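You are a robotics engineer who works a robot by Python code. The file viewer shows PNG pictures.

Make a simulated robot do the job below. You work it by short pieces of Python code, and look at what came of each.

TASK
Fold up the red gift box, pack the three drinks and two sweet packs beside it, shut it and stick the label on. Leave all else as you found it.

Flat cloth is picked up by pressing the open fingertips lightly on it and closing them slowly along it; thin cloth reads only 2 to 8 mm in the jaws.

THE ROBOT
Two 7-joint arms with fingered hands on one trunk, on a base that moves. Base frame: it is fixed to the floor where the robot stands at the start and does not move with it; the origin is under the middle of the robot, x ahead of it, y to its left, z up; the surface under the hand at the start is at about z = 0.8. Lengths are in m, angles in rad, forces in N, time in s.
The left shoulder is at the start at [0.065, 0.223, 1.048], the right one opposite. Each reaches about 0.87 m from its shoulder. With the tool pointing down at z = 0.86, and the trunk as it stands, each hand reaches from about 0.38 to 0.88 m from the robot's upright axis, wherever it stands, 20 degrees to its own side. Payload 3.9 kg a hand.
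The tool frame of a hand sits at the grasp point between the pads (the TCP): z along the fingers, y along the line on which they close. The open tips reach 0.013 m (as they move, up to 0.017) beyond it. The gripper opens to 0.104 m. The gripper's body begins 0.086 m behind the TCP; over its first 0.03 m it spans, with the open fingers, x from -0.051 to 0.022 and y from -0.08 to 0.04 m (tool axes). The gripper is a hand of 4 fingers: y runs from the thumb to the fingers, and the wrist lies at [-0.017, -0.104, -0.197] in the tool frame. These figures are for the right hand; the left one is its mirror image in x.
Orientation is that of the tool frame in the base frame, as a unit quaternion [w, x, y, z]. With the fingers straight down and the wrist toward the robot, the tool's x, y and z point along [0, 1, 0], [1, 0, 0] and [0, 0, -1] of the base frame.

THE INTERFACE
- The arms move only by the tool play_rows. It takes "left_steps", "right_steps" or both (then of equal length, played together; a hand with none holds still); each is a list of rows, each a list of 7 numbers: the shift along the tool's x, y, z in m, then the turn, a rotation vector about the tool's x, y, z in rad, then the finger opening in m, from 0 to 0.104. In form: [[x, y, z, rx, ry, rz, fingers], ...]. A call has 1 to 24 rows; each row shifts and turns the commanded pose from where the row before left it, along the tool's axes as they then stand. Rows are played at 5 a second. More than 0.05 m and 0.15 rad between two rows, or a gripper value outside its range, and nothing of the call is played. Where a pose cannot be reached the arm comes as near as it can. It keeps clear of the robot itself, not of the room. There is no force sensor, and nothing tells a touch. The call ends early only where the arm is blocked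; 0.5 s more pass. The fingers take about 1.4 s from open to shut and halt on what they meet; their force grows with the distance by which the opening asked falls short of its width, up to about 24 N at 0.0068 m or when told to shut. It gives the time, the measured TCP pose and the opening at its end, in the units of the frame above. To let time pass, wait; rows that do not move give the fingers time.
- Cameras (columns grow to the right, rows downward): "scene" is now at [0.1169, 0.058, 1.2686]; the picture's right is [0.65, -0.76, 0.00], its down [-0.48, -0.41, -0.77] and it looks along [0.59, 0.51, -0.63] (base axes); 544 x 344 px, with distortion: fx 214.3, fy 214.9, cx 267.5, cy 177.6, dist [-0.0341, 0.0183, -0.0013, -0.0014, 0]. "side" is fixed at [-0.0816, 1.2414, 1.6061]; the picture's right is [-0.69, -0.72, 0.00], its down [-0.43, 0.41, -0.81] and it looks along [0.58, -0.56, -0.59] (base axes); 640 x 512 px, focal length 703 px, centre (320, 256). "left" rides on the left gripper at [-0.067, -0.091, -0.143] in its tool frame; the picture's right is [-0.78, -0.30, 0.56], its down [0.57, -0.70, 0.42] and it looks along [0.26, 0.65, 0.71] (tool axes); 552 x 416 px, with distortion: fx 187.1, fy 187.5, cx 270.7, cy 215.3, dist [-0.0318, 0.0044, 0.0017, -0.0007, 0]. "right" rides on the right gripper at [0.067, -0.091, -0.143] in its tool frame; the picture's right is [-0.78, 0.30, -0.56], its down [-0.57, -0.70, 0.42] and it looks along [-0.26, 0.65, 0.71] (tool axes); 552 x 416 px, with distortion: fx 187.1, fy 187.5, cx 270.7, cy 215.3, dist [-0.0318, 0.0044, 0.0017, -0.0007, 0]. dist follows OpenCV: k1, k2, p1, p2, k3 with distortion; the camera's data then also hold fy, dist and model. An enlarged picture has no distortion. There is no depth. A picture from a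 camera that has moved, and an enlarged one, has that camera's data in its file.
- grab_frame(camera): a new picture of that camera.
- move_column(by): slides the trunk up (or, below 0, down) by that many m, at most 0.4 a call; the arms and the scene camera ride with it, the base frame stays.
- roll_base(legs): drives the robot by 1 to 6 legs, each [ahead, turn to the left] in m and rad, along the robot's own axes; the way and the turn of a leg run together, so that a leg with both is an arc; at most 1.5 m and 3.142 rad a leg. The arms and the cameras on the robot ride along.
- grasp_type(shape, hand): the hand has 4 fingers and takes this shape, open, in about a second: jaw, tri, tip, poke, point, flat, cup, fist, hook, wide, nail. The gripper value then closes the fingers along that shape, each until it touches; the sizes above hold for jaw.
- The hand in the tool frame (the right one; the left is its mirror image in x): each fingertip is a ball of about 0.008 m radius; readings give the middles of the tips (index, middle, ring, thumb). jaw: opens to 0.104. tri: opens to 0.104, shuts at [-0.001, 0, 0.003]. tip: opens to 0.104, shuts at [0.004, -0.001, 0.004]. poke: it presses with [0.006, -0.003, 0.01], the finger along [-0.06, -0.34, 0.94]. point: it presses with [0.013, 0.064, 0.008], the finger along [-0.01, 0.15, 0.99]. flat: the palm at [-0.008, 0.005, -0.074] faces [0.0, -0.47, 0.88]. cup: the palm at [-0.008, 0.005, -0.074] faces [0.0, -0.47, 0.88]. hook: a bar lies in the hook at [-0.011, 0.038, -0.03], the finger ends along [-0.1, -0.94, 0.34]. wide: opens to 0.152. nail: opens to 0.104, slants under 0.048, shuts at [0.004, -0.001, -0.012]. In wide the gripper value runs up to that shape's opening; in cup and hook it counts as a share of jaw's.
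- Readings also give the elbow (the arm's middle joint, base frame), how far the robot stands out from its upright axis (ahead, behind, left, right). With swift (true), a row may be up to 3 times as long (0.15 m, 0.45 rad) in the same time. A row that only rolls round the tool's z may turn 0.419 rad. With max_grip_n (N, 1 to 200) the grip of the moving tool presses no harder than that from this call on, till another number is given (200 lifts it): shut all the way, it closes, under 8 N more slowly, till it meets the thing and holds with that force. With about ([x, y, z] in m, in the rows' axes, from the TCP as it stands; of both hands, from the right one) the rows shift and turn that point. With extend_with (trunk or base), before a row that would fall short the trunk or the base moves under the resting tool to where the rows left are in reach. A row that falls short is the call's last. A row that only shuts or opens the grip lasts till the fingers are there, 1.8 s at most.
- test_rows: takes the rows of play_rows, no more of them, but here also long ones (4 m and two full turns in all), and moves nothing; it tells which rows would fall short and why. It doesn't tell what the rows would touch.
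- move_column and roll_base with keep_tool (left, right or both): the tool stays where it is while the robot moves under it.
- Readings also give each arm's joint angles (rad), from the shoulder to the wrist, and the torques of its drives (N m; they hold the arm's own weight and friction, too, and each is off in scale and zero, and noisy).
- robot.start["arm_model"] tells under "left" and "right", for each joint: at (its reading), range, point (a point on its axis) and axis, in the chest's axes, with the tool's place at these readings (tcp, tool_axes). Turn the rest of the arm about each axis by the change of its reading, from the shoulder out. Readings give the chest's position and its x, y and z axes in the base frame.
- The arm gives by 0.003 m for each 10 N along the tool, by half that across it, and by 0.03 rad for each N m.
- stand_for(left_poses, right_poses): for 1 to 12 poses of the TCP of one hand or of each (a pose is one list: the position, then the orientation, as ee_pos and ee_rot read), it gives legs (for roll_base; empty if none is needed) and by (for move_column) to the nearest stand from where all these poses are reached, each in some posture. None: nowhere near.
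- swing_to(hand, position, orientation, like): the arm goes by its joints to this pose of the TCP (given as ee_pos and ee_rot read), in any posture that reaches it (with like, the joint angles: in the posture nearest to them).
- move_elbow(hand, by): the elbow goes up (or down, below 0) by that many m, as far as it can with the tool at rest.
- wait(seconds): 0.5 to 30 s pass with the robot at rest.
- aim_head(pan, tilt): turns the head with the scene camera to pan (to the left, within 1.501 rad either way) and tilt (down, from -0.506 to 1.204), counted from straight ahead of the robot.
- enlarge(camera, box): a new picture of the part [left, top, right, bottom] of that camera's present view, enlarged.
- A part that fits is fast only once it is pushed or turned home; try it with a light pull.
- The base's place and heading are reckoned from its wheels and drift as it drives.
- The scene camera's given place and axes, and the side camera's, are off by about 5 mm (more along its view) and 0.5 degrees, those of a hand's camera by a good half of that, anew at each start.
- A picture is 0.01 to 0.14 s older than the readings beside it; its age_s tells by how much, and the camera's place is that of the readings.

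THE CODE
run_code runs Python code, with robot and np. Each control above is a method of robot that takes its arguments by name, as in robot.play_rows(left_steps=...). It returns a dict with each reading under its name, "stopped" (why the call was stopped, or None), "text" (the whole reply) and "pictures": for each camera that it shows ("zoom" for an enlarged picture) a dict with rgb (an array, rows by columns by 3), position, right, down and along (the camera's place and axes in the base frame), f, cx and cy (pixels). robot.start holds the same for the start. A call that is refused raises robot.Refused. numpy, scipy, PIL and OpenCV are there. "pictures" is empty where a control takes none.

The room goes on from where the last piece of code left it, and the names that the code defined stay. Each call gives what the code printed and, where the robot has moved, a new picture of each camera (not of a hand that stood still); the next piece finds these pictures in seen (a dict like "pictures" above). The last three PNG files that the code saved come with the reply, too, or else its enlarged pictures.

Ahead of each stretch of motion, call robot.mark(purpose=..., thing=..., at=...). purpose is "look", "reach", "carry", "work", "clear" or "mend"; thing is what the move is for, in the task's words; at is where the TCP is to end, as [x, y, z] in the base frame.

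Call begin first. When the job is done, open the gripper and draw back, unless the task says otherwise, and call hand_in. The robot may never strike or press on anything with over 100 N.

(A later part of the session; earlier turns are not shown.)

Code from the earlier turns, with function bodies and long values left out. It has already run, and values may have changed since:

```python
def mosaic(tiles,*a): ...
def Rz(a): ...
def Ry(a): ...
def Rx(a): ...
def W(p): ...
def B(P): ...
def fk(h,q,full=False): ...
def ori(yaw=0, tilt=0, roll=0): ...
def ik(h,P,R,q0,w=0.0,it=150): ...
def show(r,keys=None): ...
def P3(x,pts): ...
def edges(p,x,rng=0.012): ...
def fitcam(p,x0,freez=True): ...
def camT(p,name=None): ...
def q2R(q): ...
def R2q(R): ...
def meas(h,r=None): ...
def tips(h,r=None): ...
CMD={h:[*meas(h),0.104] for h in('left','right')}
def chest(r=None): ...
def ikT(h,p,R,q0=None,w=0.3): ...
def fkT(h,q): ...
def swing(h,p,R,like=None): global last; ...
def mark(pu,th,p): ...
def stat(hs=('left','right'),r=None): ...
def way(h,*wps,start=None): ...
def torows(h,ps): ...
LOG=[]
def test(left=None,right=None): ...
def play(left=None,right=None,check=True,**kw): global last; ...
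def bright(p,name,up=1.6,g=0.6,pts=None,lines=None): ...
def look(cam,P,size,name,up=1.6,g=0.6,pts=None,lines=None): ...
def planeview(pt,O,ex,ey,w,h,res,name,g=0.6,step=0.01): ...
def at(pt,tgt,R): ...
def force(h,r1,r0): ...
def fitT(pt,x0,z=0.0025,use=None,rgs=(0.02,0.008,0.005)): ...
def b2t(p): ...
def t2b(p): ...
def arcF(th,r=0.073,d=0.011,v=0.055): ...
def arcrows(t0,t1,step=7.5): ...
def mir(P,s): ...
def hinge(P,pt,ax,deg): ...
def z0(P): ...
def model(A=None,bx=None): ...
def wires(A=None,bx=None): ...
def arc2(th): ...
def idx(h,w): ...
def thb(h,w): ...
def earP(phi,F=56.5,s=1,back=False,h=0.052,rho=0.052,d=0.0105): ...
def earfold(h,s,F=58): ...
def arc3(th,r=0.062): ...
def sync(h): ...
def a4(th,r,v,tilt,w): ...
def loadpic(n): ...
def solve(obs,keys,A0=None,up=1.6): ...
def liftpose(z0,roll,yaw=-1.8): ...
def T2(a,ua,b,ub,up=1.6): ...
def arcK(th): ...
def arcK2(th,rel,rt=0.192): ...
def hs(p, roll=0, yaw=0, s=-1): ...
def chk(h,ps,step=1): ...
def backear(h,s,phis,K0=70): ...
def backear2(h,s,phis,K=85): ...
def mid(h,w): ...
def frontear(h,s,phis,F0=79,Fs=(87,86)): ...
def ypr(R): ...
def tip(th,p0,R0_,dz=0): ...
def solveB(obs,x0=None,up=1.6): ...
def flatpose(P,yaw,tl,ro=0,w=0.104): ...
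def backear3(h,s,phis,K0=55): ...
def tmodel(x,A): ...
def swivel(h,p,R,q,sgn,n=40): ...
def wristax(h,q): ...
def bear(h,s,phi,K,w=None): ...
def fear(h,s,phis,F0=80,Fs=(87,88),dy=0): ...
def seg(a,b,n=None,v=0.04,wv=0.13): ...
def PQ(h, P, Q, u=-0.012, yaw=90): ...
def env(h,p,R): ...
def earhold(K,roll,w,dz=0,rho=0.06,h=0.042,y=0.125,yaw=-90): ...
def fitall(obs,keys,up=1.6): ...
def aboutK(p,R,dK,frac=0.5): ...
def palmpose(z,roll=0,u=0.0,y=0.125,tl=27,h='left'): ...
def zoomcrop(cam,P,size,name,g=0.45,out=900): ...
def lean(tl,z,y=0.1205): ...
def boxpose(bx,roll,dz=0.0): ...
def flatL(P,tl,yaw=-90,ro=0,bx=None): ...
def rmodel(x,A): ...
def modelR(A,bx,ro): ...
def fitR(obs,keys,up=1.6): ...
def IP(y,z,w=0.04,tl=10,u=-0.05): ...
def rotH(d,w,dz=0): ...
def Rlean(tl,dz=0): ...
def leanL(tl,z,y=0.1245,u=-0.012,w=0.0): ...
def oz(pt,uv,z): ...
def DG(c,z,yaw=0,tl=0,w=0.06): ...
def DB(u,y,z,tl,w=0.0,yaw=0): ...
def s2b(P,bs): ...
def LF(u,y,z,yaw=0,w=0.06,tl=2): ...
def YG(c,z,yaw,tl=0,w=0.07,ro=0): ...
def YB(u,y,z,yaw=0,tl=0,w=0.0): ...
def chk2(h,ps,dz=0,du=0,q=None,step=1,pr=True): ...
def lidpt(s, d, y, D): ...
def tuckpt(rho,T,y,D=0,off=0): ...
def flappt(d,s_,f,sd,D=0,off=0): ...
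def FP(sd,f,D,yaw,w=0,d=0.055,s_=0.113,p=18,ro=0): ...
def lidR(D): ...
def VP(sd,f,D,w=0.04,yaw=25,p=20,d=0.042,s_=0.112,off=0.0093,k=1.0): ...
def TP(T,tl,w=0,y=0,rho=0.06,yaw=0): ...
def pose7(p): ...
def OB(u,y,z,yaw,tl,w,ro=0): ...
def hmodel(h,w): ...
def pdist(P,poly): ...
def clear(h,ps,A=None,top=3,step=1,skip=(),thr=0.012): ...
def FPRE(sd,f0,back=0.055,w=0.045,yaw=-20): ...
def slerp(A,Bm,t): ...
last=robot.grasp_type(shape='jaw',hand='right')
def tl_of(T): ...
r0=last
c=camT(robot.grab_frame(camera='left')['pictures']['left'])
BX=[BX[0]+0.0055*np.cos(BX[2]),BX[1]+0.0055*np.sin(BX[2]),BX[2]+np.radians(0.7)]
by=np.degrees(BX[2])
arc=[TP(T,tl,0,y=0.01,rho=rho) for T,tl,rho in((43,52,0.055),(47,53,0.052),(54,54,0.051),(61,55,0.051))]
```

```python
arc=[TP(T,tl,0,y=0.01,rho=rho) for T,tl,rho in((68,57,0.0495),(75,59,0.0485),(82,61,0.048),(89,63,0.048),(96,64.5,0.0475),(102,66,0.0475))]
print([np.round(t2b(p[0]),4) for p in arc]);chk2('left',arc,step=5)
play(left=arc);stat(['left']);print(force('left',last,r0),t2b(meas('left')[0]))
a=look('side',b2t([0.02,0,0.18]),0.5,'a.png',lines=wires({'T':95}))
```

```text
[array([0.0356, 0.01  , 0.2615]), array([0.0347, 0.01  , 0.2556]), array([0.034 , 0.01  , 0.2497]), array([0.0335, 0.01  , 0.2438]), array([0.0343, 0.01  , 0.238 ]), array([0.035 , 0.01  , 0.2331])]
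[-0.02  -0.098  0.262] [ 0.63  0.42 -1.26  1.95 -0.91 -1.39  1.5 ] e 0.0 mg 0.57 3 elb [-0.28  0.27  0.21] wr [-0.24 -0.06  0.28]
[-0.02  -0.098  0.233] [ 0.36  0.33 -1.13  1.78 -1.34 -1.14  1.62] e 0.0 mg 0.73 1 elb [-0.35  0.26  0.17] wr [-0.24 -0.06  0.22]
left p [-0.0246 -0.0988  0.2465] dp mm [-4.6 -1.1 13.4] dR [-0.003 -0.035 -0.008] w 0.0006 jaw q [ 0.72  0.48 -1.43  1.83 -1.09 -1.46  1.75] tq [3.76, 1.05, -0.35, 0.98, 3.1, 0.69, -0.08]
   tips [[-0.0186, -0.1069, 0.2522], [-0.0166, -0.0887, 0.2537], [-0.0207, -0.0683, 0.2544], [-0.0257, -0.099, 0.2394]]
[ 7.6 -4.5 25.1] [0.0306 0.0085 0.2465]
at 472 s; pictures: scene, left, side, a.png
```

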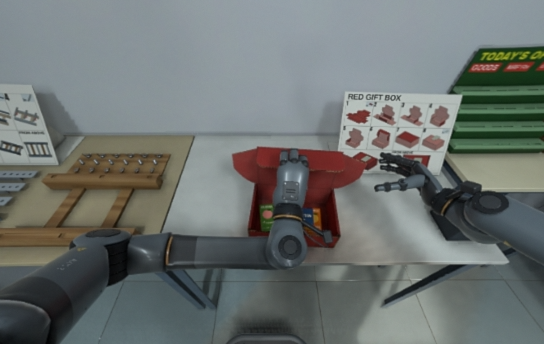

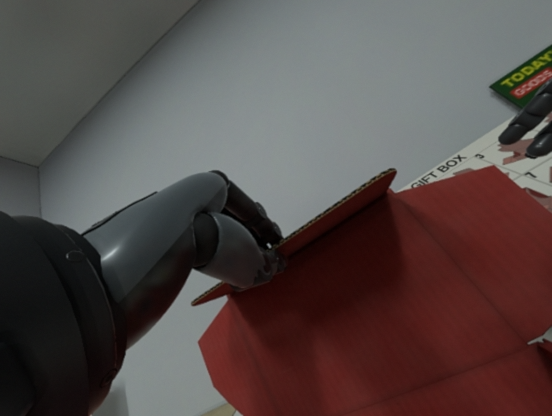

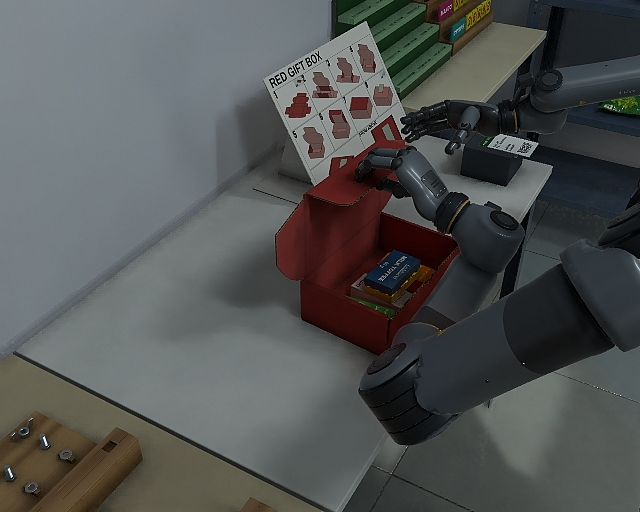

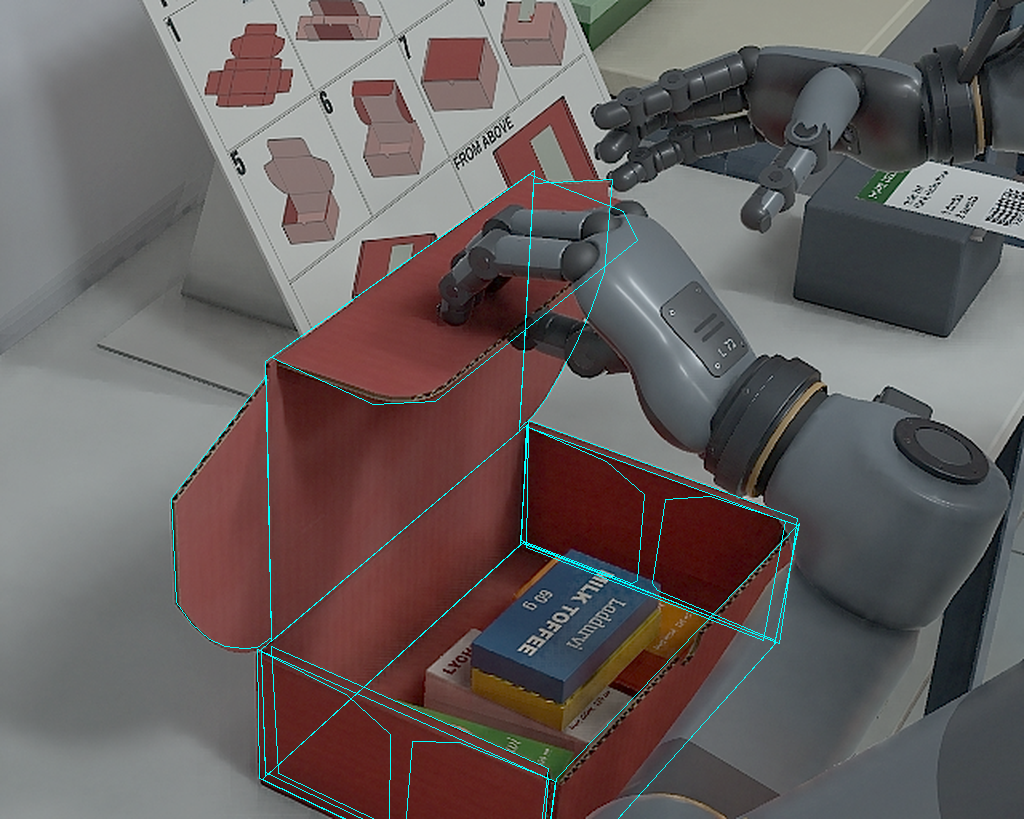

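```python
Rt=CMD['left'][1]
preL=FPRE(1,1.6,w=0.04,yaw=-25);inL=FP(1,1.6,0,-25,w=0.036,d=0.056);inR=FP(-1,5,0,-25,w=0.036,d=0.056)
pL=way('left',(b2t([0.03,0.01,0.243]),ori(by,64),0.04,2),(b2t([-0.025,0.04,0.265]),ori(by-3,56,-5),0.05),(b2t([-0.025,0.16,0.245]),slerp(ori(by,56),preL[1],0.5),0.045),(b2t([0.02,0.225,0.218]),slerp(ori(by,56),preL[1],0.88),0.04),preL,inL+(3,))
pR=way('right',(FPRE(-1,5,back=0.04,yaw=-24)[0],inR[1],0.04,4),inR+(3,))
test(left=pL,right=pR);clear('left',pL,{'T':48},step=2);clear('right',pR,{'T':48},step=2)
def FQ(sd,f,D,yaw,w,d,s_=0.118,p=18,off=0.008,wc=0.0,ro=0):
    h='right' if sd<0 else 'left';R=hs(p,ro,yaw,sd);return (at(idx(h,w),b2t(flappt(d,s_,f,sd,D,off)),R),R,wc)
for h,sd,p0 in(('left',1,pL),('right',-1,pR)):
    seq=[FP(sd,20,0,-30,d=0.052),FP(sd,45,0,-37,d=0.05),FP(sd,70,0,-43,d=0.05),FQ(sd,102,0,-50,0.008,0.043),FQ(sd,102,20,-50,0.008,0.043),FQ(sd,102,42,-50,0.008,0.043)]
    test(**{h:p0+way(h,*seq,start=p0[-1])});chk2(h,seq,q=chk2(h,p0,pr=False)[0])
    clear(h,[(p,R,w) for (p,R,_),w in zip(seq,(0,0,0,.008,.008,.008))],[{'T':48,'fL':f,'fR':f,'D':D} for f,D in((20,0),(45,0),(70,0),(102,0),(102,20),(102,42))],top=6)
```

```text
left every row is in reach
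left fingertips at the last pose, as now bent (base frame): [[0.592, 0.686, 1.002], [0.589, 0.692, 0.985], [0.581, 0.7, 0.969], [0.577, 0.68, 0.996]]
right every row is in reach
right fingertips at the last pose, as now bent (base frame): [[0.705, 0.34, 1.006], [0.705, 0.333, 0.983], [0.702, 0.323, 0.962], [0.588, 0.362, 0.995]]
0 [0.033 0.01  0.238] 0.02 [(1.2, 'ipip', 'tuck'), (1.2, 'mpip', 'tuck'), (1.2, 'rpip', 'tuck')] low 0.177
2 [0.002 0.025 0.254] 0.045 [(4.7, 'mdip', 'tuck'), (5.9, 'idip', 'tuck'), (6.0, 'mtip', 'tuck')] low 0.212
4 [-0.025  0.06   0.262] 0.049 [] low 0.225
6 [-0.025  0.1    0.255] 0.048 [] low 0.221
8 [-0.025  0.14   0.248] 0.046 [] low 0.219
10 [-0.016  0.173  0.24 ] 0.044 [] low 0.216
12 [0.002 0.199 0.229] 0.042 [] low 0.203
14 [0.02  0.225 0.218] 0.04 [] low 0.185
16 [0.058 0.219 0.213] 0.04 [] low 0.175
18 [0.073 0.188 0.202] 0.037 [(9.2, 'mtip', 'flapL'), (9.9, 'itip', 'flapL')] low 0.163
19 [0.08  0.173 0.196] 0.036 [(9.8, 'rtip', 'flapL')] low 0.158
0 [ 0.053 -0.218  0.212] 0.088 [] low 0.171
2 [ 0.059 -0.21   0.21 ] 0.056 [] low 0.17
4 [ 0.066 -0.195  0.204] 0.039 [(11.7, 'itip', 'flapR')] low 0.166
6 [ 0.077 -0.173  0.196] 0.036 [(11.4, 'rtip', 'flapR')] low 0.158
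left every row is in reach
left fingertips at the last pose, as now bent (base frame): [[0.483, 0.605, 0.942], [0.478, 0.609, 0.925], [0.468, 0.613, 0.909], [0.473, 0.594, 0.936]]
[0.023 0.055 0.196] [-0.07  0.44 -0.44  2.13  0.15 -0.55  1.6 ] e 0.0 mg 0.38 3 elb [-0.47  0.31  0.16] wr [-0.15  0.19  0.24]
[0.005 0.043 0.196] [-0.18  0.23 -0.48  2.17 -0.14 -0.6   1.64] e 0.0 mg 0.34 3 elb [-0.5   0.26  0.14] wr [-0.18  0.15  0.24]
[-0.009  0.026  0.196] [-0.27  0.09 -0.55  2.16 -0.43 -0.61  1.74] e 0.0 mg 0.36 3 elb [-0.53  0.21  0.14] wr [-0.21  0.11  0.24]
[-0.019  0.004  0.195] [-0.33 -0.03 -0.64  2.09 -0.8  -0.62  1.97] e 0.0 mg 0.37 1 elb [-0.54  0.17  0.14] wr [-0.23  0.07  0.24]
[-0.057  0.007  0.173] [-0.48  0.02 -0.68  2.11 -0.94 -0.52  2.1 ] e 0.0 mg 0.4 3 elb [-0.58  0.18  0.16] wr [-0.27  0.07  0.22]
[-0.087  0.01   0.136] [-0.65 -0.02 -0.64  2.05 -1.17 -0.31  2.27] e 0.0 mg 0.38 1 elb [-0.63  0.17  0.18] wr [-0.3   0.07  0.18]
0 [0.064 0.166 0.196] 0 [(-4.4, 'rtip', 'flapL'), (-2.9, 'mtip', 'flapL'), (-2.1, 'itip', 'flapL')] low 0.159
1 [0.046 0.152 0.196] 0 [(-3.5, 'itip', 'flapL'), (-2.6, 'mtip', 'flapL'), (-1.1, 'rtip', 'flapL')] low 0.159
2 [0.035 0.134 0.196] 0 [(-5.5, 'itip', 'flapL'), (-2.9, 'mtip', 'flapL'), (0.2, 'ttip', 'flapL')] low 0.159
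3 [0.026 0.111 0.195] 0.008 [(-5.4, 'ttip', 'flapL'), (-4.6, 'tdist', 'flapL'), (-0.8, 'itip', 'flapL')] low 0.158
4 [-0.012  0.111  0.173] 0.008 [(-5.7, 'ttip', 'flapL'), (-5.0, 'tdist', 'flapL'), (-0.7, 'itip', 'flapL')] low 0.136
5 [-0.042  0.111  0.136] 0.008 [(-5.4, 'ttip', 'flapL'), (-1.2, 'tdist', 'flapL'), (-0.7, 'itip', 'flapL')] low 0.099
right every row is in reach
right fingertips at the last pose, as now bent (base frame): [[0.568, 0.353, 0.945], [0.565, 0.348, 0.923], [0.558, 0.339, 0.901], [0.472, 0.423, 0.934]]
[-0.008 -0.275  0.196] [ 0.3   1.73 -0.82  2.31  2.54  0.54  0.36] e 0.0 mg 0.2 3 elb [-0.43 -0.53  0.46] wr [-0.2  -0.37  0.24]
[-0.025 -0.26   0.196] [ 0.37  1.71 -0.89  2.42  2.7   0.75  0.22] e 0.0 mg 0.1 3 elb [-0.42 -0.53  0.46] wr [-0.23 -0.33  0.24]
[-0.034 -0.241  0.196] [ 0.41  1.63 -0.93  2.48  2.79  0.96  0.11] e 0.0 mg 0.03 3 elb [-0.41 -0.53  0.44] wr [-0.25 -0.29  0.24]
[-0.041 -0.217  0.195] [ 0.38  1.46 -0.89  2.51  2.84  1.2  -0.04] e 0.0 mg 0.0 3 elb [-0.4  -0.52  0.39] wr [-0.26 -0.24  0.24]
[-0.078 -0.213  0.173] [ 0.17  1.42 -0.83  2.51  2.68  1.22 -0.05] e 0.032 mg 0.0 3 elb [-0.43 -0.53  0.37] wr [-0.28 -0.25  0.21]
[-0.108 -0.211  0.136] [-0.03  1.33 -0.83  2.51  2.47  1.2  -0.05] e 0.0162 mg 0.0 3 elb [-0.46 -0.52  0.34] wr [-0.32 -0.24  0.17]
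0 [ 0.064 -0.166  0.196] 0 [(-4.4, 'rtip', 'flapR'), (-2.9, 'mtip', 'flapR'), (-2.1, 'itip', 'flapR')] low 0.159
1 [ 0.046 -0.152  0.196] 0 [(-3.5, 'itip', 'flapR'), (-2.6, 'mtip', 'flapR'), (-1.1, 'rtip', 'flapR')] low 0.159
2 [ 0.035 -0.134  0.196] 0 [(-5.5, 'itip', 'flapR'), (-2.9, 'mtip', 'flapR'), (0.2, 'ttip', 'flapR')] low 0.159
3 [ 0.026 -0.111  0.195] 0.008 [(-5.4, 'ttip', 'flapR'), (-4.6, 'tdist', 'flapR'), (-0.8, 'itip', 'flapR')] low 0.158
4 [-0.012 -0.111  0.173] 0.008 [(-5.7, 'ttip', 'flapR'), (-5.0, 'tdist', 'flapR'), (-0.7, 'itip', 'flapR')] low 0.136
5 [-0.042 -0.111  0.136] 0.008 [(-5.4, 'ttip', 'flapR'), (-1.2, 'tdist', 'flapR'), (-0.7, 'itip', 'flapR')] low 0.099
at 476 s; pictures: scene, side
```

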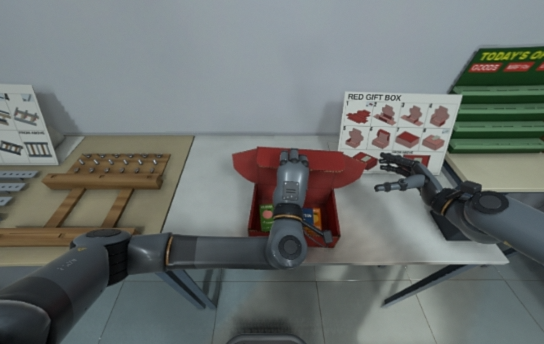

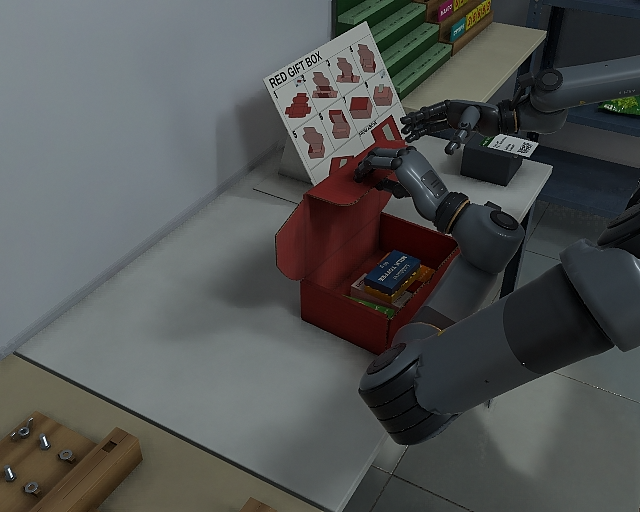

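```python
h,sd='right',-1
seq=[FP(sd,20,0,-30,d=0.052),FP(sd,45,0,-37,d=0.05),FP(sd,70,0,-43,d=0.05),FQ(sd,102,0,-50,0.008,0.043),FQ(sd,102,20,-50,0.008,0.043),FQ(sd,102,42,-50,0.008,0.043)]
for dv in([0,0,0],[-0.02,0,0.01],[-0.04,0,0.02],[-0.06,0,0.03]):
    s2=[(p+dv,R,w) for p,R,w in seq];ps=[inR]+s2
    r=robot.test_rows(right_steps=torows('right',ps));print(dv,r['text'][:300].replace('\n',' | '))
print(r.keys())
q0=chk2(h,pR,pr=False)[0]
for dz in(0.05,0.1):
    print(dz);chk2(h,seq,dz,q=chk2(h,pR,dz,pr=False)[0])
print('low');_=chk2(h,seq,q=np.array([-0.28,0.56,0.1,2.2,1.06,-0.62,0.93]))
print(chest()[0],last['right_elbow'] if 'right_elbow' in last else [k for k in last if 'elbow' in k])
```

```text
[0, 0, 0] every row is in reach | right fingertips at the last pose, as now bent (base frame): [[0.568, 0.353, 0.945], [0.565, 0.348, 0.923], [0.558, 0.339, 0.901], [0.471, 0.423, 0.935]]
[-0.02, 0, 0.01] right hand would fall short: row 5, 6 (row 5: joint 4, 5 at its end (1 is at the shoulder); short by 0.025 m and 0.122 rad; another posture of the arm reaches the last pose; with extend_with the robot looks for a place from which the rows are in reach) | right fingertips at the last pose, as now bent 
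[-0.04, 0, 0.02] right hand would fall short: row 4, 5, 6, 7 (row 4: joint 4, 5 at its end (1 is at the shoulder); short by 0.017 m and 0.087 rad; another posture of the arm reaches the last pose; with extend_with the robot looks for a place from which the rows are in reach) | right fingertips at the last pose, as now
[-0.06, 0, 0.03] right hand would fall short: row 3, 4, 5, 6, 7 (row 3: joint 2, 4 at its end (1 is at the shoulder); short by 0.02 m and 0.105 rad; another posture of the arm reaches the last pose; with extend_with the robot looks for a place from which the rows are in reach) | right fingertips at the last pose, as n
dict_keys(['stopped', 'text', 'right hand would fall short', 'right fingertips at the last pose, as now bent (base frame)', 'pictures'])
0.05
[-0.008 -0.275  0.196] [ 0.25  1.58 -0.87  2.22  2.39  0.55  0.36] e 0.0 mg 0.29 3 elb [-0.42 -0.53  0.46] wr [-0.2  -0.37  0.24]
[-0.025 -0.26   0.196] [ 0.29  1.57 -0.94  2.32  2.54  0.76  0.23] e 0.0 mg 0.2 3 elb [-0.42 -0.53  0.46] wr [-0.23 -0.33  0.24]
[-0.034 -0.241  0.196] [ 0.31  1.49 -0.96  2.38  2.63  0.95  0.11] e 0.0 mg 0.14 3 elb [-0.41 -0.53  0.44] wr [-0.25 -0.29  0.24]
[-0.041 -0.217  0.195] [ 0.26  1.33 -0.91  2.4   2.67  1.15 -0.04] e 0.0 mg 0.11 3 elb [-0.41 -0.52  0.4 ] wr [-0.26 -0.24  0.24]
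[-0.078 -0.213  0.173] [ 0.1   1.3  -0.9   2.44  2.51  1.17 -0.03] e 0.0 mg 0.07 3 elb [-0.43 -0.52  0.38] wr [-0.3  -0.24  0.22]
[-0.108 -0.211  0.136] [-0.04  1.21 -0.92  2.4   2.32  1.15 -0.01] e 0.0 mg 0.12 3 elb [-0.46 -0.51  0.35] wr [-0.33 -0.23  0.18]
0.1
[-0.008 -0.275  0.196] [ 0.12  1.41 -0.8   2.1   2.25  0.51  0.35] e 0.0 mg 0.41 3 elb [-0.43 -0.53  0.46] wr [-0.2  -0.37  0.24]
[-0.025 -0.26   0.196] [ 0.15  1.4  -0.87  2.19  2.4   0.72  0.21] e 0.0 mg 0.32 3 elb [-0.43 -0.52  0.46] wr [-0.23 -0.33  0.24]
[-0.034 -0.241  0.196] [ 0.15  1.33 -0.89  2.25  2.48  0.89  0.09] e 0.0 mg 0.26 3 elb [-0.43 -0.52  0.44] wr [-0.25 -0.29  0.24]
[-0.041 -0.217  0.195] [ 0.1   1.18 -0.85  2.28  2.51  1.06 -0.06] e 0.0 mg 0.24 3 elb [-0.43 -0.5   0.4 ] wr [-0.26 -0.24  0.24]
[-0.078 -0.213  0.173] [-0.03  1.14 -0.85  2.3   2.36  1.07 -0.04] e 0.0 mg 0.21 3 elb [-0.46 -0.5   0.38] wr [-0.3  -0.24  0.22]
[-0.108 -0.211  0.136] [-0.14  1.06 -0.88  2.24  2.18  1.04  0.01] e 0.0 mg 0.28 3 elb [-0.49 -0.49  0.36] wr [-0.33 -0.23  0.18]
low
[-0.008 -0.275  0.196] [-0.34  0.37  0.03  2.28  0.64 -0.61  1.15] e 0.0 mg 0.23 3 elb [-0.55 -0.35  0.16] wr [-0.2  -0.37  0.24]
[-0.025 -0.26   0.196] [-0.42  0.21 -0.08  2.35  0.3  -0.6   1.29] e 0.0 mg 0.17 3 elb [-0.57 -0.3   0.16] wr [-0.23 -0.33  0.24]
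[-0.034 -0.241  0.196] [-0.47  0.09 -0.2   2.36 -0.05 -0.57  1.45] e 0.0 mg 0.16 3 elb [-0.58 -0.26  0.16] wr [-0.25 -0.29  0.24]
[-0.041 -0.217  0.195] [-0.53 -0.03 -0.34  2.32 -0.47 -0.54  1.69] e 0.0 mg 0.2 3 elb [-0.59 -0.22  0.16] wr [-0.26 -0.24  0.24]
[-0.078 -0.213  0.173] [-0.69  0.01 -0.39  2.32 -0.61 -0.39  1.83] e 0.0 mg 0.19 3 elb [-0.64 -0.22  0.18] wr [-0.3  -0.24  0.22]
[-0.108 -0.211  0.136] [-0.84 -0.06 -0.38  2.25 -0.71 -0.19  1.89] e 0.0 mg 0.26 3 elb [-0.67 -0.19  0.21] wr [-0.33 -0.23  0.18]
[-0.5417 -0.0212  0.4259] [0.2168, -0.0392, 1.1936]
at 478 s; pictures: scene, side
```

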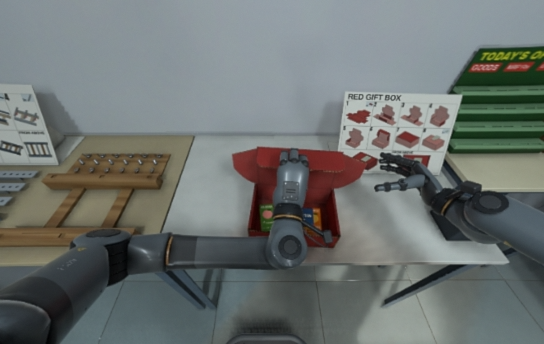

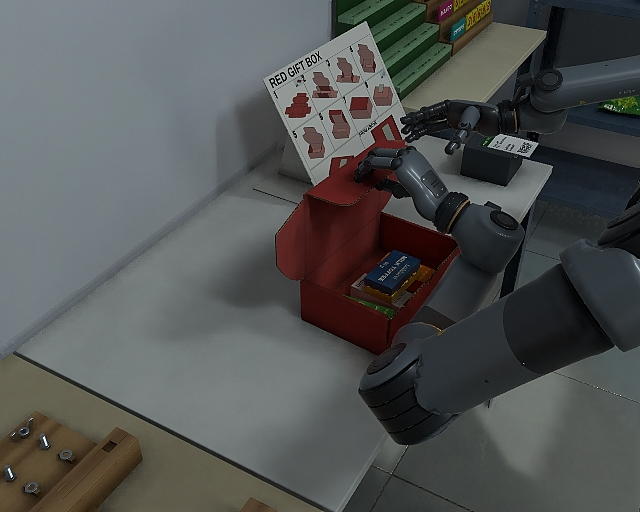

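```python
mark('clear','tuck of the box lid',pL[3][0])
play(left=pL[:4]);pL2=pL[4:]
mark('reach','dust flaps of the box lid',inR[0])
last=robot.move_elbow(hand='right',by=-0.18);print(last['text'][:200]);stat()
pR=way('right',(FPRE(-1,5,back=0.04,yaw=-24)[0],inR[1],0.04,4),inR+(3,))
for dv in([0,0,0],[-0.02,0,0.01]):
    s2=[(p+dv,R,w) for p,R,w in seq];ps=[inR]+s2
    r=robot.test_rows(right_steps=torows('right',ps));print(dv,r['text'][:200].replace('\n',' | '))
play(left=pL2,right=[tuple(CMD['right'])]*(len(pL2)-len(pR))+pR)
stat()
a=look('side',b2t([0.04,0,0.18]),0.55,'a.png',lines=wires({'T':48}));b=look('scene',b2t([0.06,0,0.19]),0.55,'b.png',lines=wires({'T':48}))
```

```text
clock: 481.4
left_ee_pos: [0.5045, 0.5382, 1.0659]
left_ee_rot: [0.337, 0.593, 0.654, 0.328]
left_width: 0.0494
left_shape: jaw
left_fingertips: [[-0.01, 0.0331, 0.0038], [0.0109, 0.0329, 0.0047], [0.
left p [-0.0767 -0.0597  0.2659] dp mm [0.2 2.4 0.9] dR [-0.003  0.002 -0.003] w 0.0494 jaw q [ 0.65  0.7  -1.4   2.25 -0.9  -1.41  1.63] tq [10.3, 1.14, 5.78, 6.04, -0.95, 0.09, 0.05]
   tips [[-0.0576, -0.0729, 0.2917], [-0.0523, -0.0527, 0.29], [-0.0515, -0.0309, 0.2911], [-0.093, -0.0575, 0.2363]]
right p [-0.0253 -0.3294  0.2124] dp mm [ 1.4  0.3 -0.6] dR [0.002 0.002 0.004] w 0.097 jaw q [-0.56  1.42  0.18  2.18  2.28 -0.03  0.38] tq [5.35, 8.18, 8.55, 2.27, -0.46, 0.51, -0.14]
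   tips [[0.0304, -0.3498, 0.2228], [0.0283, -0.3557, 0.2004], [0.0246, -0.3653, 0.1784], [-0.0787, -0.3021, 0.2126]]
[0, 0, 0] every row is in reach | right fingertips at the last pose, as now bent (base frame): [[0.568, 0.353, 0.945], [0.565, 0.348, 0.923], [0.558, 0.339, 0.901], [0.471, 0.423, 0.935]]
[-0.02, 0, 0.01] right hand would fall short: row 5, 6 (row 5: joint 4, 5 at its end (1 is at the shoulder); short by 0.025 m and 0.122 rad; another posture of the arm reaches the last pose; with extend_with the robot
left p [0.0415 0.0607 0.1957] dp mm [ 1.3  0.4 -0.3] dR [ 0.004 -0.002 -0.001] w 0.0353 jaw q [ 0.22  0.96 -0.74  1.96 -0.32 -0.26  2.58] tq [11.37, 5.05, 7.04, 5.56, -0.49, 0.45, -0.09]
   tips [[0.0671, 0.0624, 0.2032], [0.0657, 0.0694, 0.1841], [0.0625, 0.0786, 0.1656], [0.0173, 0.0487, 0.1946]]
right p [ 0.0029 -0.2838  0.1953] dp mm [-0.9 -0.2 -0.7] dR [ 0.004 -0.001  0.006] w 0.0364 jaw q [-0.09  1.58 -0.34  2.19  2.55  0.27  0.22] tq [7.56, 10.05, 8.01, 1.71, -0.57, 0.44, -0.05]
   tips [[0.0293, -0.2918, 0.203], [0.0255, -0.2965, 0.1832], [0.0204, -0.3042, 0.1649], [-0.0195, -0.2674, 0.194]]
at 486 s; pictures: scene, right, left, side, a.png, b.png
```

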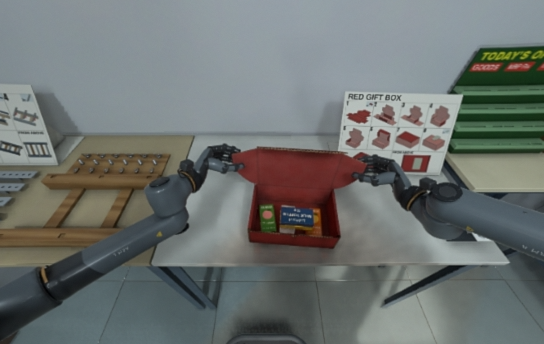

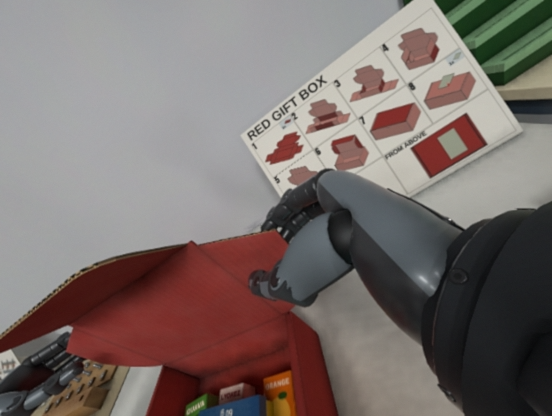

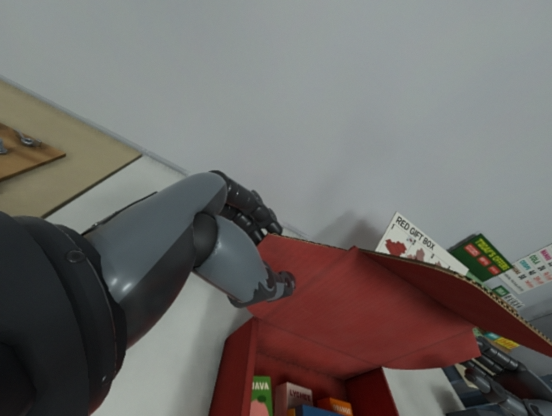

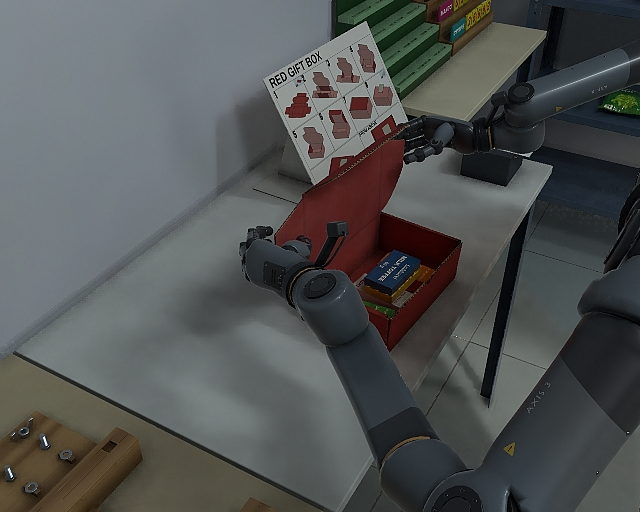

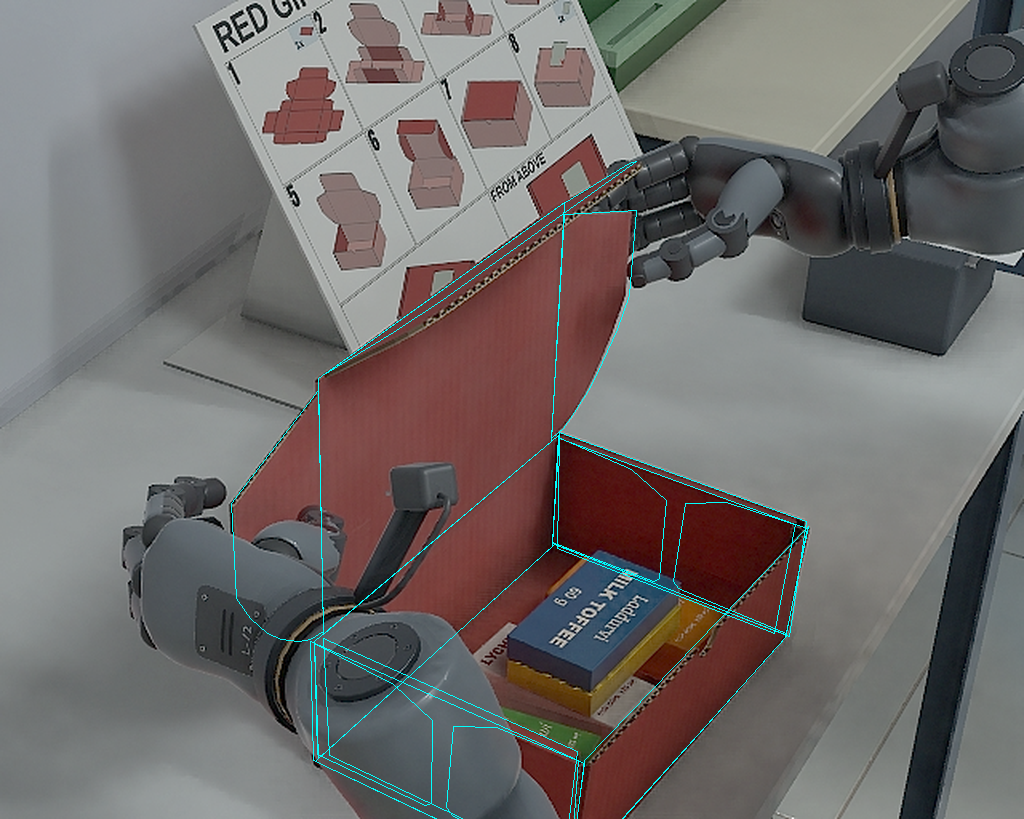

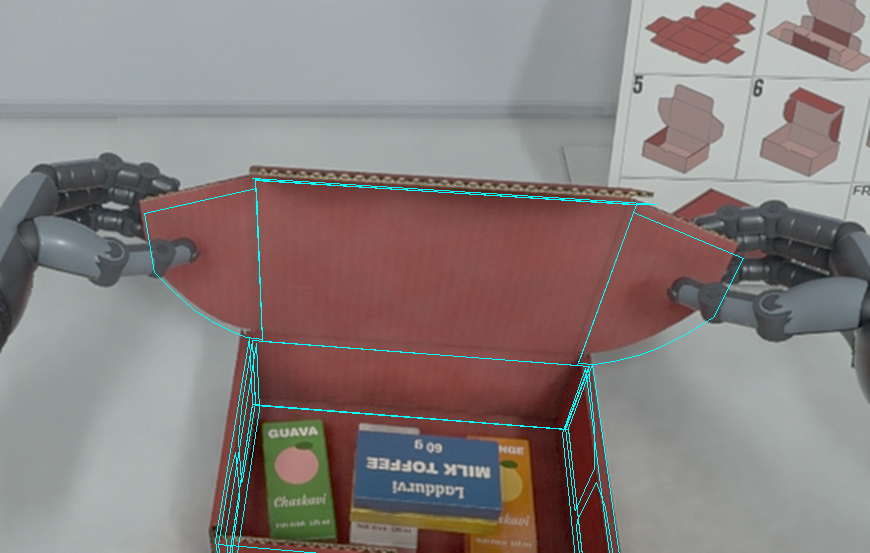

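```python
def fseq(sd,p=14):
    return [FP(sd,20,0,-30,d=0.052,p=17),FP(sd,45,0,-37,d=0.05,p=16),FP(sd,70,0,-44,d=0.05,p=15),FQ(sd,102,0,-52,0.008,0.043,p=p),FQ(sd,102,20,-52,0.008,0.043,p=p),FQ(sd,102,42,-52,0.008,0.043,p=p)]
for dz in(0,0.08):
  for h,sd in(('left',1),('right',-1)):
    for dv in([0,0,0],[-0.02,0,0.01]):
        ps=[(CMD[h][0]-[0,0,dz],CMD[h][1],0)]+[(p+dv-[0,0,dz],R,w) for p,R,w in fseq(sd)]
        r=robot.test_rows(**{h+'_steps':torows(h,ps)});print(dz,h,dv,r['text'][:150].replace('\n',' | '))
    if dz:chk2(h,fseq(sd),dz,q=chk2(h,[tuple(CMD[h])],dz,pr=False)[0])
```

```text
0 left [0, 0, 0] every row is in reach | left fingertips at the last pose, as now bent (base frame): [[0.492, 0.62, 0.944], [0.488, 0.623, 0.925], [0.48, 0.627, 0.905], 
0 left [-0.02, 0, 0.01] every row is in reach | left fingertips at the last pose, as now bent (base frame): [[0.472, 0.614, 0.954], [0.469, 0.617, 0.935], [0.461, 0.621, 0.915]
0 right [0, 0, 0] every row is in reach | right fingertips at the last pose, as now bent (base frame): [[0.542, 0.373, 0.942], [0.539, 0.369, 0.923], [0.534, 0.363, 0.903
0 right [-0.02, 0, 0.01] every row is in reach | right fingertips at the last pose, as now bent (base frame): [[0.523, 0.367, 0.952], [0.52, 0.364, 0.933], [0.514, 0.357, 0.913]
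0.08 left [0, 0, 0] left hand would fall short: row 7 (row 7: joint 7 at its end (1 is at the shoulder); short by 0.046 m and 0.0 rad; another posture of the arm reaches 
0.08 left [-0.02, 0, 0.01] left hand would fall short: row 7 (row 7: joint 7 at its end (1 is at the shoulder); short by 0.036 m and 0.017 rad; another posture of the arm reache
[0.023 0.055 0.196] [-0.08  0.51 -0.56  1.87 -0.2  -0.22  1.99] e 0.0 mg 0.65 3 elb [-0.47  0.33  0.25] wr [-0.15  0.19  0.24]
[0.005 0.043 0.196] [-0.23  0.25 -0.49  1.92 -0.33 -0.28  1.85] e 0.0 mg 0.6 3 elb [-0.52  0.26  0.23] wr [-0.19  0.15  0.23]
[-0.009  0.026  0.196] [-0.37 -0.04 -0.48  1.9  -0.56 -0.24  1.81] e 0.0 mg 0.37 1 elb [-0.55  0.17  0.23] wr [-0.21  0.11  0.23]
[-0.019  0.003  0.195] [-0.58 -0.4  -0.45  1.81 -0.99 -0.06  1.88] e 0.0095 mg 0.0 1 elb [-0.57  0.07  0.27] wr [-0.23  0.06  0.22]
[-0.057  0.006  0.173] [-0.74 -0.4  -0.51  1.86 -0.71  0.02  1.55] e 0.017 mg 0.0 1 elb [-0.61  0.06  0.29] wr [-0.28  0.07  0.2 ]
[-0.086  0.009  0.135] [-0.8  -0.4  -0.52  1.84 -0.41  0.1   1.27] e 0.0 mg 0.0 1 elb [-0.62  0.06  0.3 ] wr [-0.3   0.07  0.17]
0.08 right [0, 0, 0] every row is in reach | right fingertips at the last pose, as now bent (base frame): [[0.542, 0.373, 0.862], [0.539, 0.37, 0.843], [0.533, 0.364, 0.823]
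0.08 right [-0.02, 0, 0.01] every row is in reach | right fingertips at the last pose, as now bent (base frame): [[0.523, 0.367, 0.872], [0.519, 0.364, 0.853], [0.514, 0.358, 0.833
[-0.008 -0.275  0.196] [ 0.03  1.41 -0.68  2.13  2.29  0.48  0.31] e 0.0 mg 0.38 3 elb [-0.44 -0.53  0.45] wr [-0.21 -0.37  0.24]
[-0.025 -0.26   0.196] [ 0.06  1.4  -0.75  2.22  2.39  0.69  0.21] e 0.0 mg 0.29 3 elb [-0.44 -0.53  0.44] wr [-0.23 -0.33  0.23]
[-0.034 -0.241  0.196] [ 0.05  1.31 -0.78  2.28  2.45  0.89  0.09] e 0.0 mg 0.23 3 elb [-0.44 -0.52  0.41] wr [-0.25 -0.29  0.23]
[-0.04  -0.216  0.195] [ 0.01  1.11 -0.76  2.3   2.43  1.06 -0.07] e 0.0 mg 0.21 3 elb [-0.45 -0.5   0.36] wr [-0.26 -0.23  0.23]
[-0.078 -0.213  0.173] [-0.13  1.08 -0.77  2.32  2.27  1.06 -0.04] e 0.0 mg 0.19 3 elb [-0.48 -0.49  0.35] wr [-0.3  -0.23  0.2 ]
[-0.108 -0.21   0.135] [-0.22  1.   -0.82  2.25  2.09  1.04  0.03] e 0.0 mg 0.26 3 elb [-0.51 -0.48  0.34] wr [-0.33 -0.23  0.17]
at 486 s; pictures: scene, side
```

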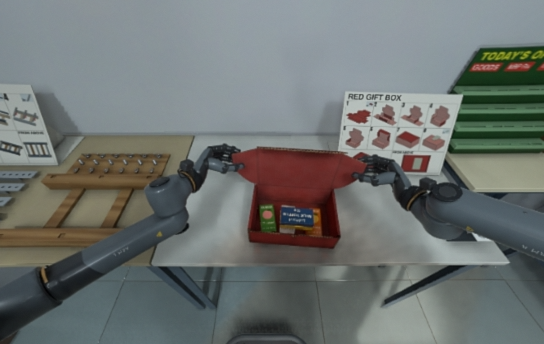

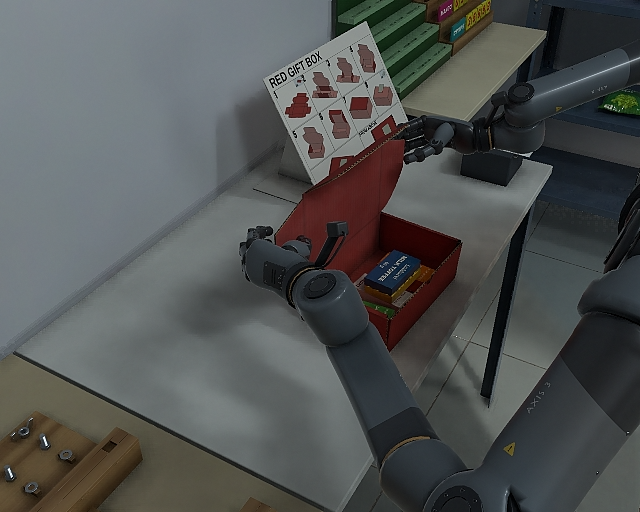

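```python
PP={1:lambda f:18+f/50,-1:lambda f:18-4*min(f/90,1)}
def yaw_of(f): return np.interp(f,[0,20,45,70,102],[-25,-30,-37,-44,-52])
def farc(sd,fs): return [FP(sd,f,0,yaw_of(f),d=np.interp(f,[0,10,20,45],[0.056,0.052,0.049,0.047]),p=PP[sd](f)) for f in fs]
fs=[10,18,27,36,45,54]
for h,sd in(('left',1),('right',-1)):
    test(**{h:farc(sd,fs+[63,72])+[FQ(sd,102,D,-52,0.008,0.043,p=PP[sd](102)) for D in(0,10,20,30,42)]})
mark('work','dust flaps of the box lid',farc(-1,[100])[0][0])
rf=last
play(left=[(CMD['left'][0],CMD['left'][1],0)],right=[(CMD['right'][0],CMD['right'][1],0)],max_grip_n=14);r0=last
stat()
play(left=farc(1,fs),right=farc(-1,fs));stat()
for h in('left','right'):print(force(h,last,rf),t2b(meas(h)[0]))
A={'T':51,'fL':50,'fR':50}
a=look('side',b2t([0.04,0,0.18]),0.55,'a.png',lines=wires(A));b=look('scene',b2t([0.04,0,0.17]),0.5,'b.png',lines=wires(A))
```

```text
left every row is in reach
left fingertips at the last pose, as now bent (base frame): [[0.491, 0.62, 0.944], [0.486, 0.624, 0.925], [0.476, 0.629, 0.907], [0.464, 0.575, 0.936]]
right every row is in reach
right fingertips at the last pose, as now bent (base frame): [[0.542, 0.373, 0.942], [0.538, 0.369, 0.923], [0.533, 0.363, 0.903], [0.499, 0.405, 0.934]]
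left p [0.0426 0.059  0.1961] dp mm [ 2.4 -1.2  0.1] dR [ 0.004  0.    -0.011] w 0.0 jaw q [ 0.22  0.96 -0.74  1.96 -0.32 -0.26  2.58] tq [10.82, 5.39, 8.43, 4.79, -0.46, -0.05, 0.03]
   tips [[0.0487, 0.0542, 0.2013], [0.0491, 0.0625, 0.1852], [0.0485, 0.0718, 0.1679], [0.0341, 0.0533, 0.1955]]
right p [ 0.0033 -0.2837  0.1954] dp mm [-0.6 -0.1 -0.6] dR [ 0.004 -0.001  0.006] w 0.0 jaw q [-0.09  1.57 -0.35  2.19  2.55  0.27  0.22] tq [5.97, 9.51, 7.52, 2.0, -0.63, 0.39, -0.05]
   tips [[0.0094, -0.2804, 0.1998], [0.009, -0.2864, 0.1833], [0.0094, -0.2978, 0.1671], [-0.004, -0.2776, 0.1952]]
left p [0.0024 0.0396 0.1956] dp mm [ 1.2  4.1 -0.4] dR [-0.004  0.003  0.008] w 0.0 jaw q [ 0.07  0.77 -0.77  2.14 -0.55 -0.7   2.58] tq [10.3, 1.56, 2.19, 9.04, -0.87, 1.85, -0.17]
   tips [[0.0117, 0.0379, 0.2015], [0.0061, 0.0441, 0.1835], [0.0039, 0.0538, 0.1675], [-0.0036, 0.0324, 0.1958]]
right p [-0.0265 -0.2563  0.1956] dp mm [-0.  -3.9 -0.4] dR [-0.001 -0.004 -0.011] w 0.0 jaw q [-0.09  1.53 -0.42  2.41  2.73  0.74  0.04] tq [6.44, 7.17, 6.9, 6.99, -0.55, -1.48, -0.28]
   tips [[-0.0178, -0.256, 0.2008], [-0.022, -0.2599, 0.1839], [-0.0263, -0.269, 0.1672], [-0.0306, -0.2469, 0.1955]]
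[10.   5.2 -0.7] [0.0442 0.1488 0.1956]
[ 6.1 -7.9 -0.6] [ 0.0438 -0.1485  0.1956]
at 491 s; pictures: scene, right, left, side, a.png, b.png
```

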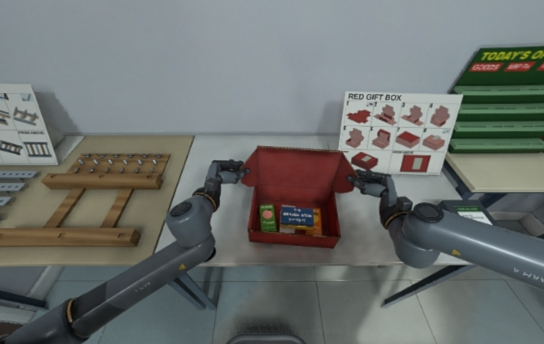

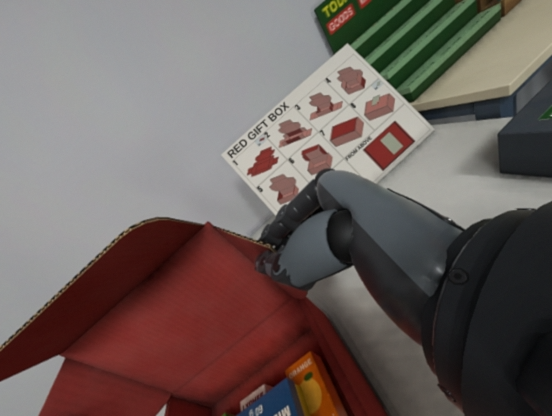

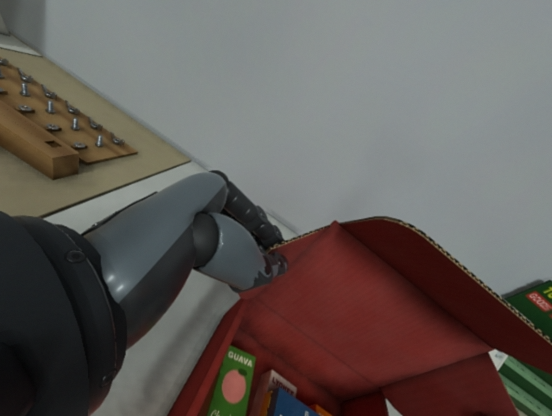

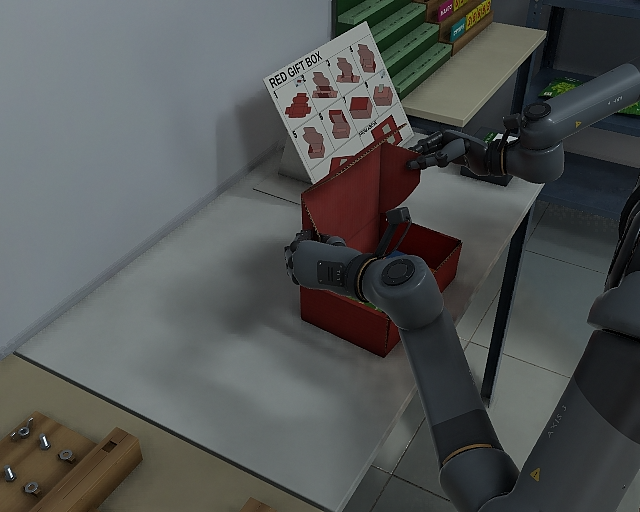

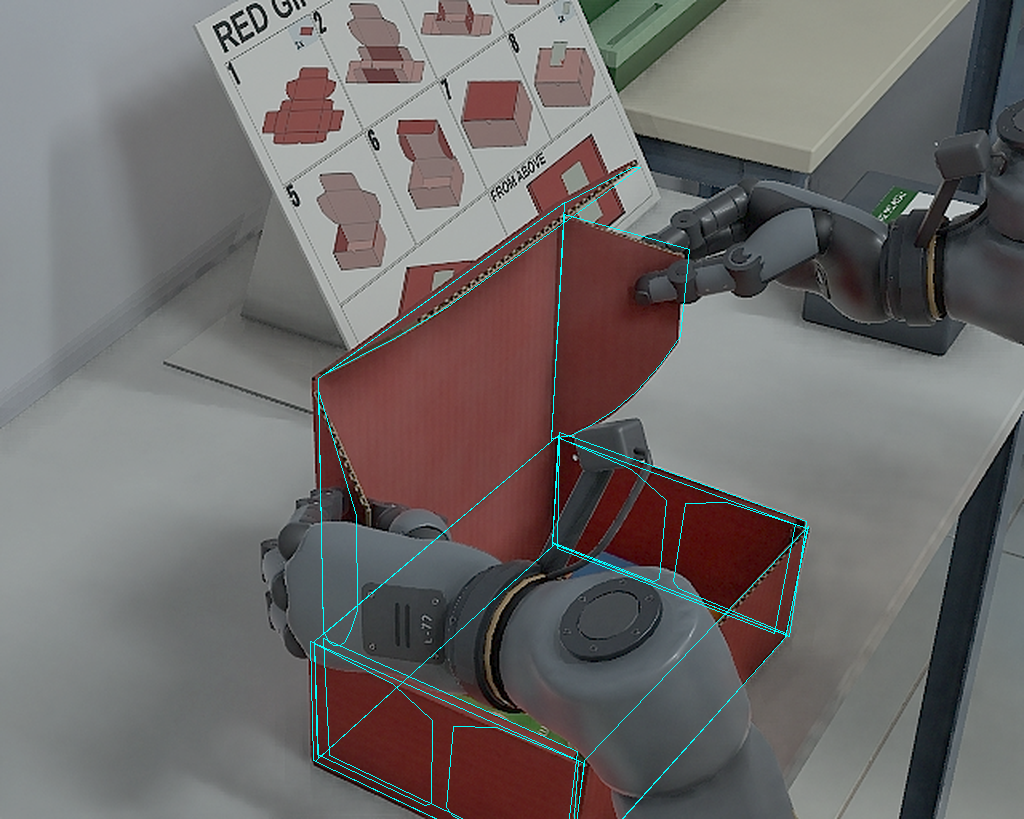

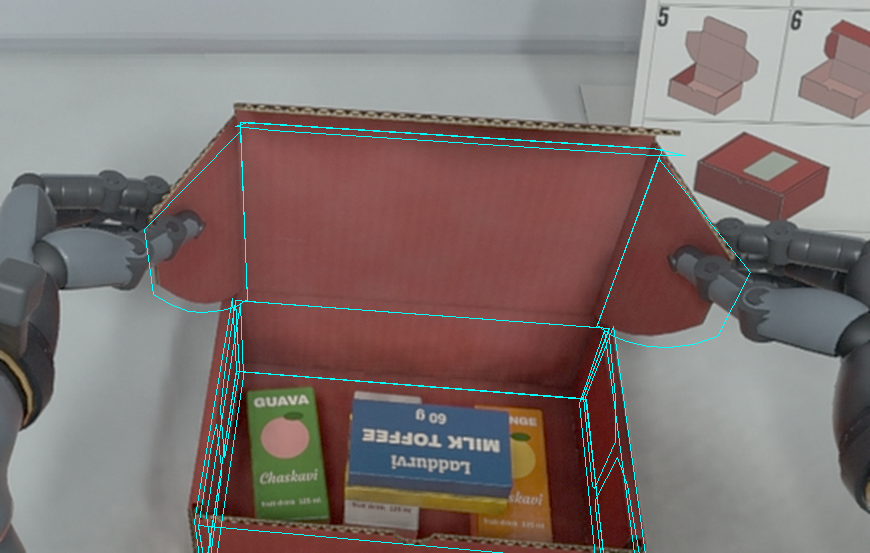

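```python
def farc2(sd,fs): return [FQ(sd,f,0,yaw_of(f),np.interp(f,[65,104],[0,0.007]),0.042,p=PP[sd](f)) for f in fs]
fs=[66,74,82,90,97,104]
print(t2b(CMD['left'][0]),[np.round(t2b(p[0]),4) for p in farc2(1,fs)])
play(left=farc2(1,fs),right=farc2(-1,fs),max_grip_n=6);stat()
for h in('left','right'):print(force(h,last,rf),t2b(meas(h)[0]),[np.round(t2b(t),4) for t in tips(h)])
A={'T':51,'fL':98,'fR':98}
a=look('side',b2t([0.04,0,0.18]),0.55,'a.png',lines=wires(A));b=look('scene',b2t([0.04,0,0.17]),0.45,'b.png',lines=wires(A))
```

```text
[0.0435 0.1446 0.196 ] [array([0.0369, 0.1405, 0.1956]), array([0.0333, 0.1345, 0.1956]), array([0.0306, 0.1282, 0.1955]), array([0.0286, 0.1215, 0.1955]), array([0.0277, 0.1156, 0.1954]), array([0.0273, 0.1096, 0.1954])]
left p [-0.0189  0.0086  0.1966] dp mm [-0.7  6.4  1.2] dR [ 0.004 -0.002  0.026] w 0.0008 jaw q [ 0.06  0.52 -0.9   2.12 -0.78 -1.06  2.57] tq [9.95, -3.22, -1.84, 9.18, -0.74, 3.1, -0.34]
   tips [[-0.0046, 0.0133, 0.2021], [-0.0122, 0.0157, 0.1847], [-0.0205, 0.0224, 0.1689], [-0.0255, -0.0045, 0.1958]]
right p [-0.0401 -0.2217  0.1937] dp mm [-1.5 -6.  -1.1] dR [-0.001  0.001 -0.023] w 0.0 jaw q [-0.02  1.24 -0.54  2.49  2.7   1.14 -0.2 ] tq [8.06, 2.93, 3.29, 8.55, 0.0, -3.5, -0.37]
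   tips [[-0.0272, -0.2265, 0.2003], [-0.0312, -0.2294, 0.1819], [-0.0423, -0.232, 0.165], [-0.0453, -0.2055, 0.1939]]
[15.5 12.4 -1.5] [0.026  0.116  0.1966] [array([0.0399, 0.122 , 0.2021]), array([0.032 , 0.1237, 0.1847]), array([0.0231, 0.1295, 0.1689]), array([0.0207, 0.1022, 0.1958])]
[  0.6 -18.7   1.9] [ 0.0269 -0.1153  0.1937] [array([ 0.0402, -0.1189,  0.2003]), array([ 0.0365, -0.1221,  0.1819]), array([ 0.0257, -0.1258,  0.165 ]), array([ 0.0202, -0.0997,  0.1939])]
at 492 s; pictures: scene, right, left, side, a.png, b.png
```

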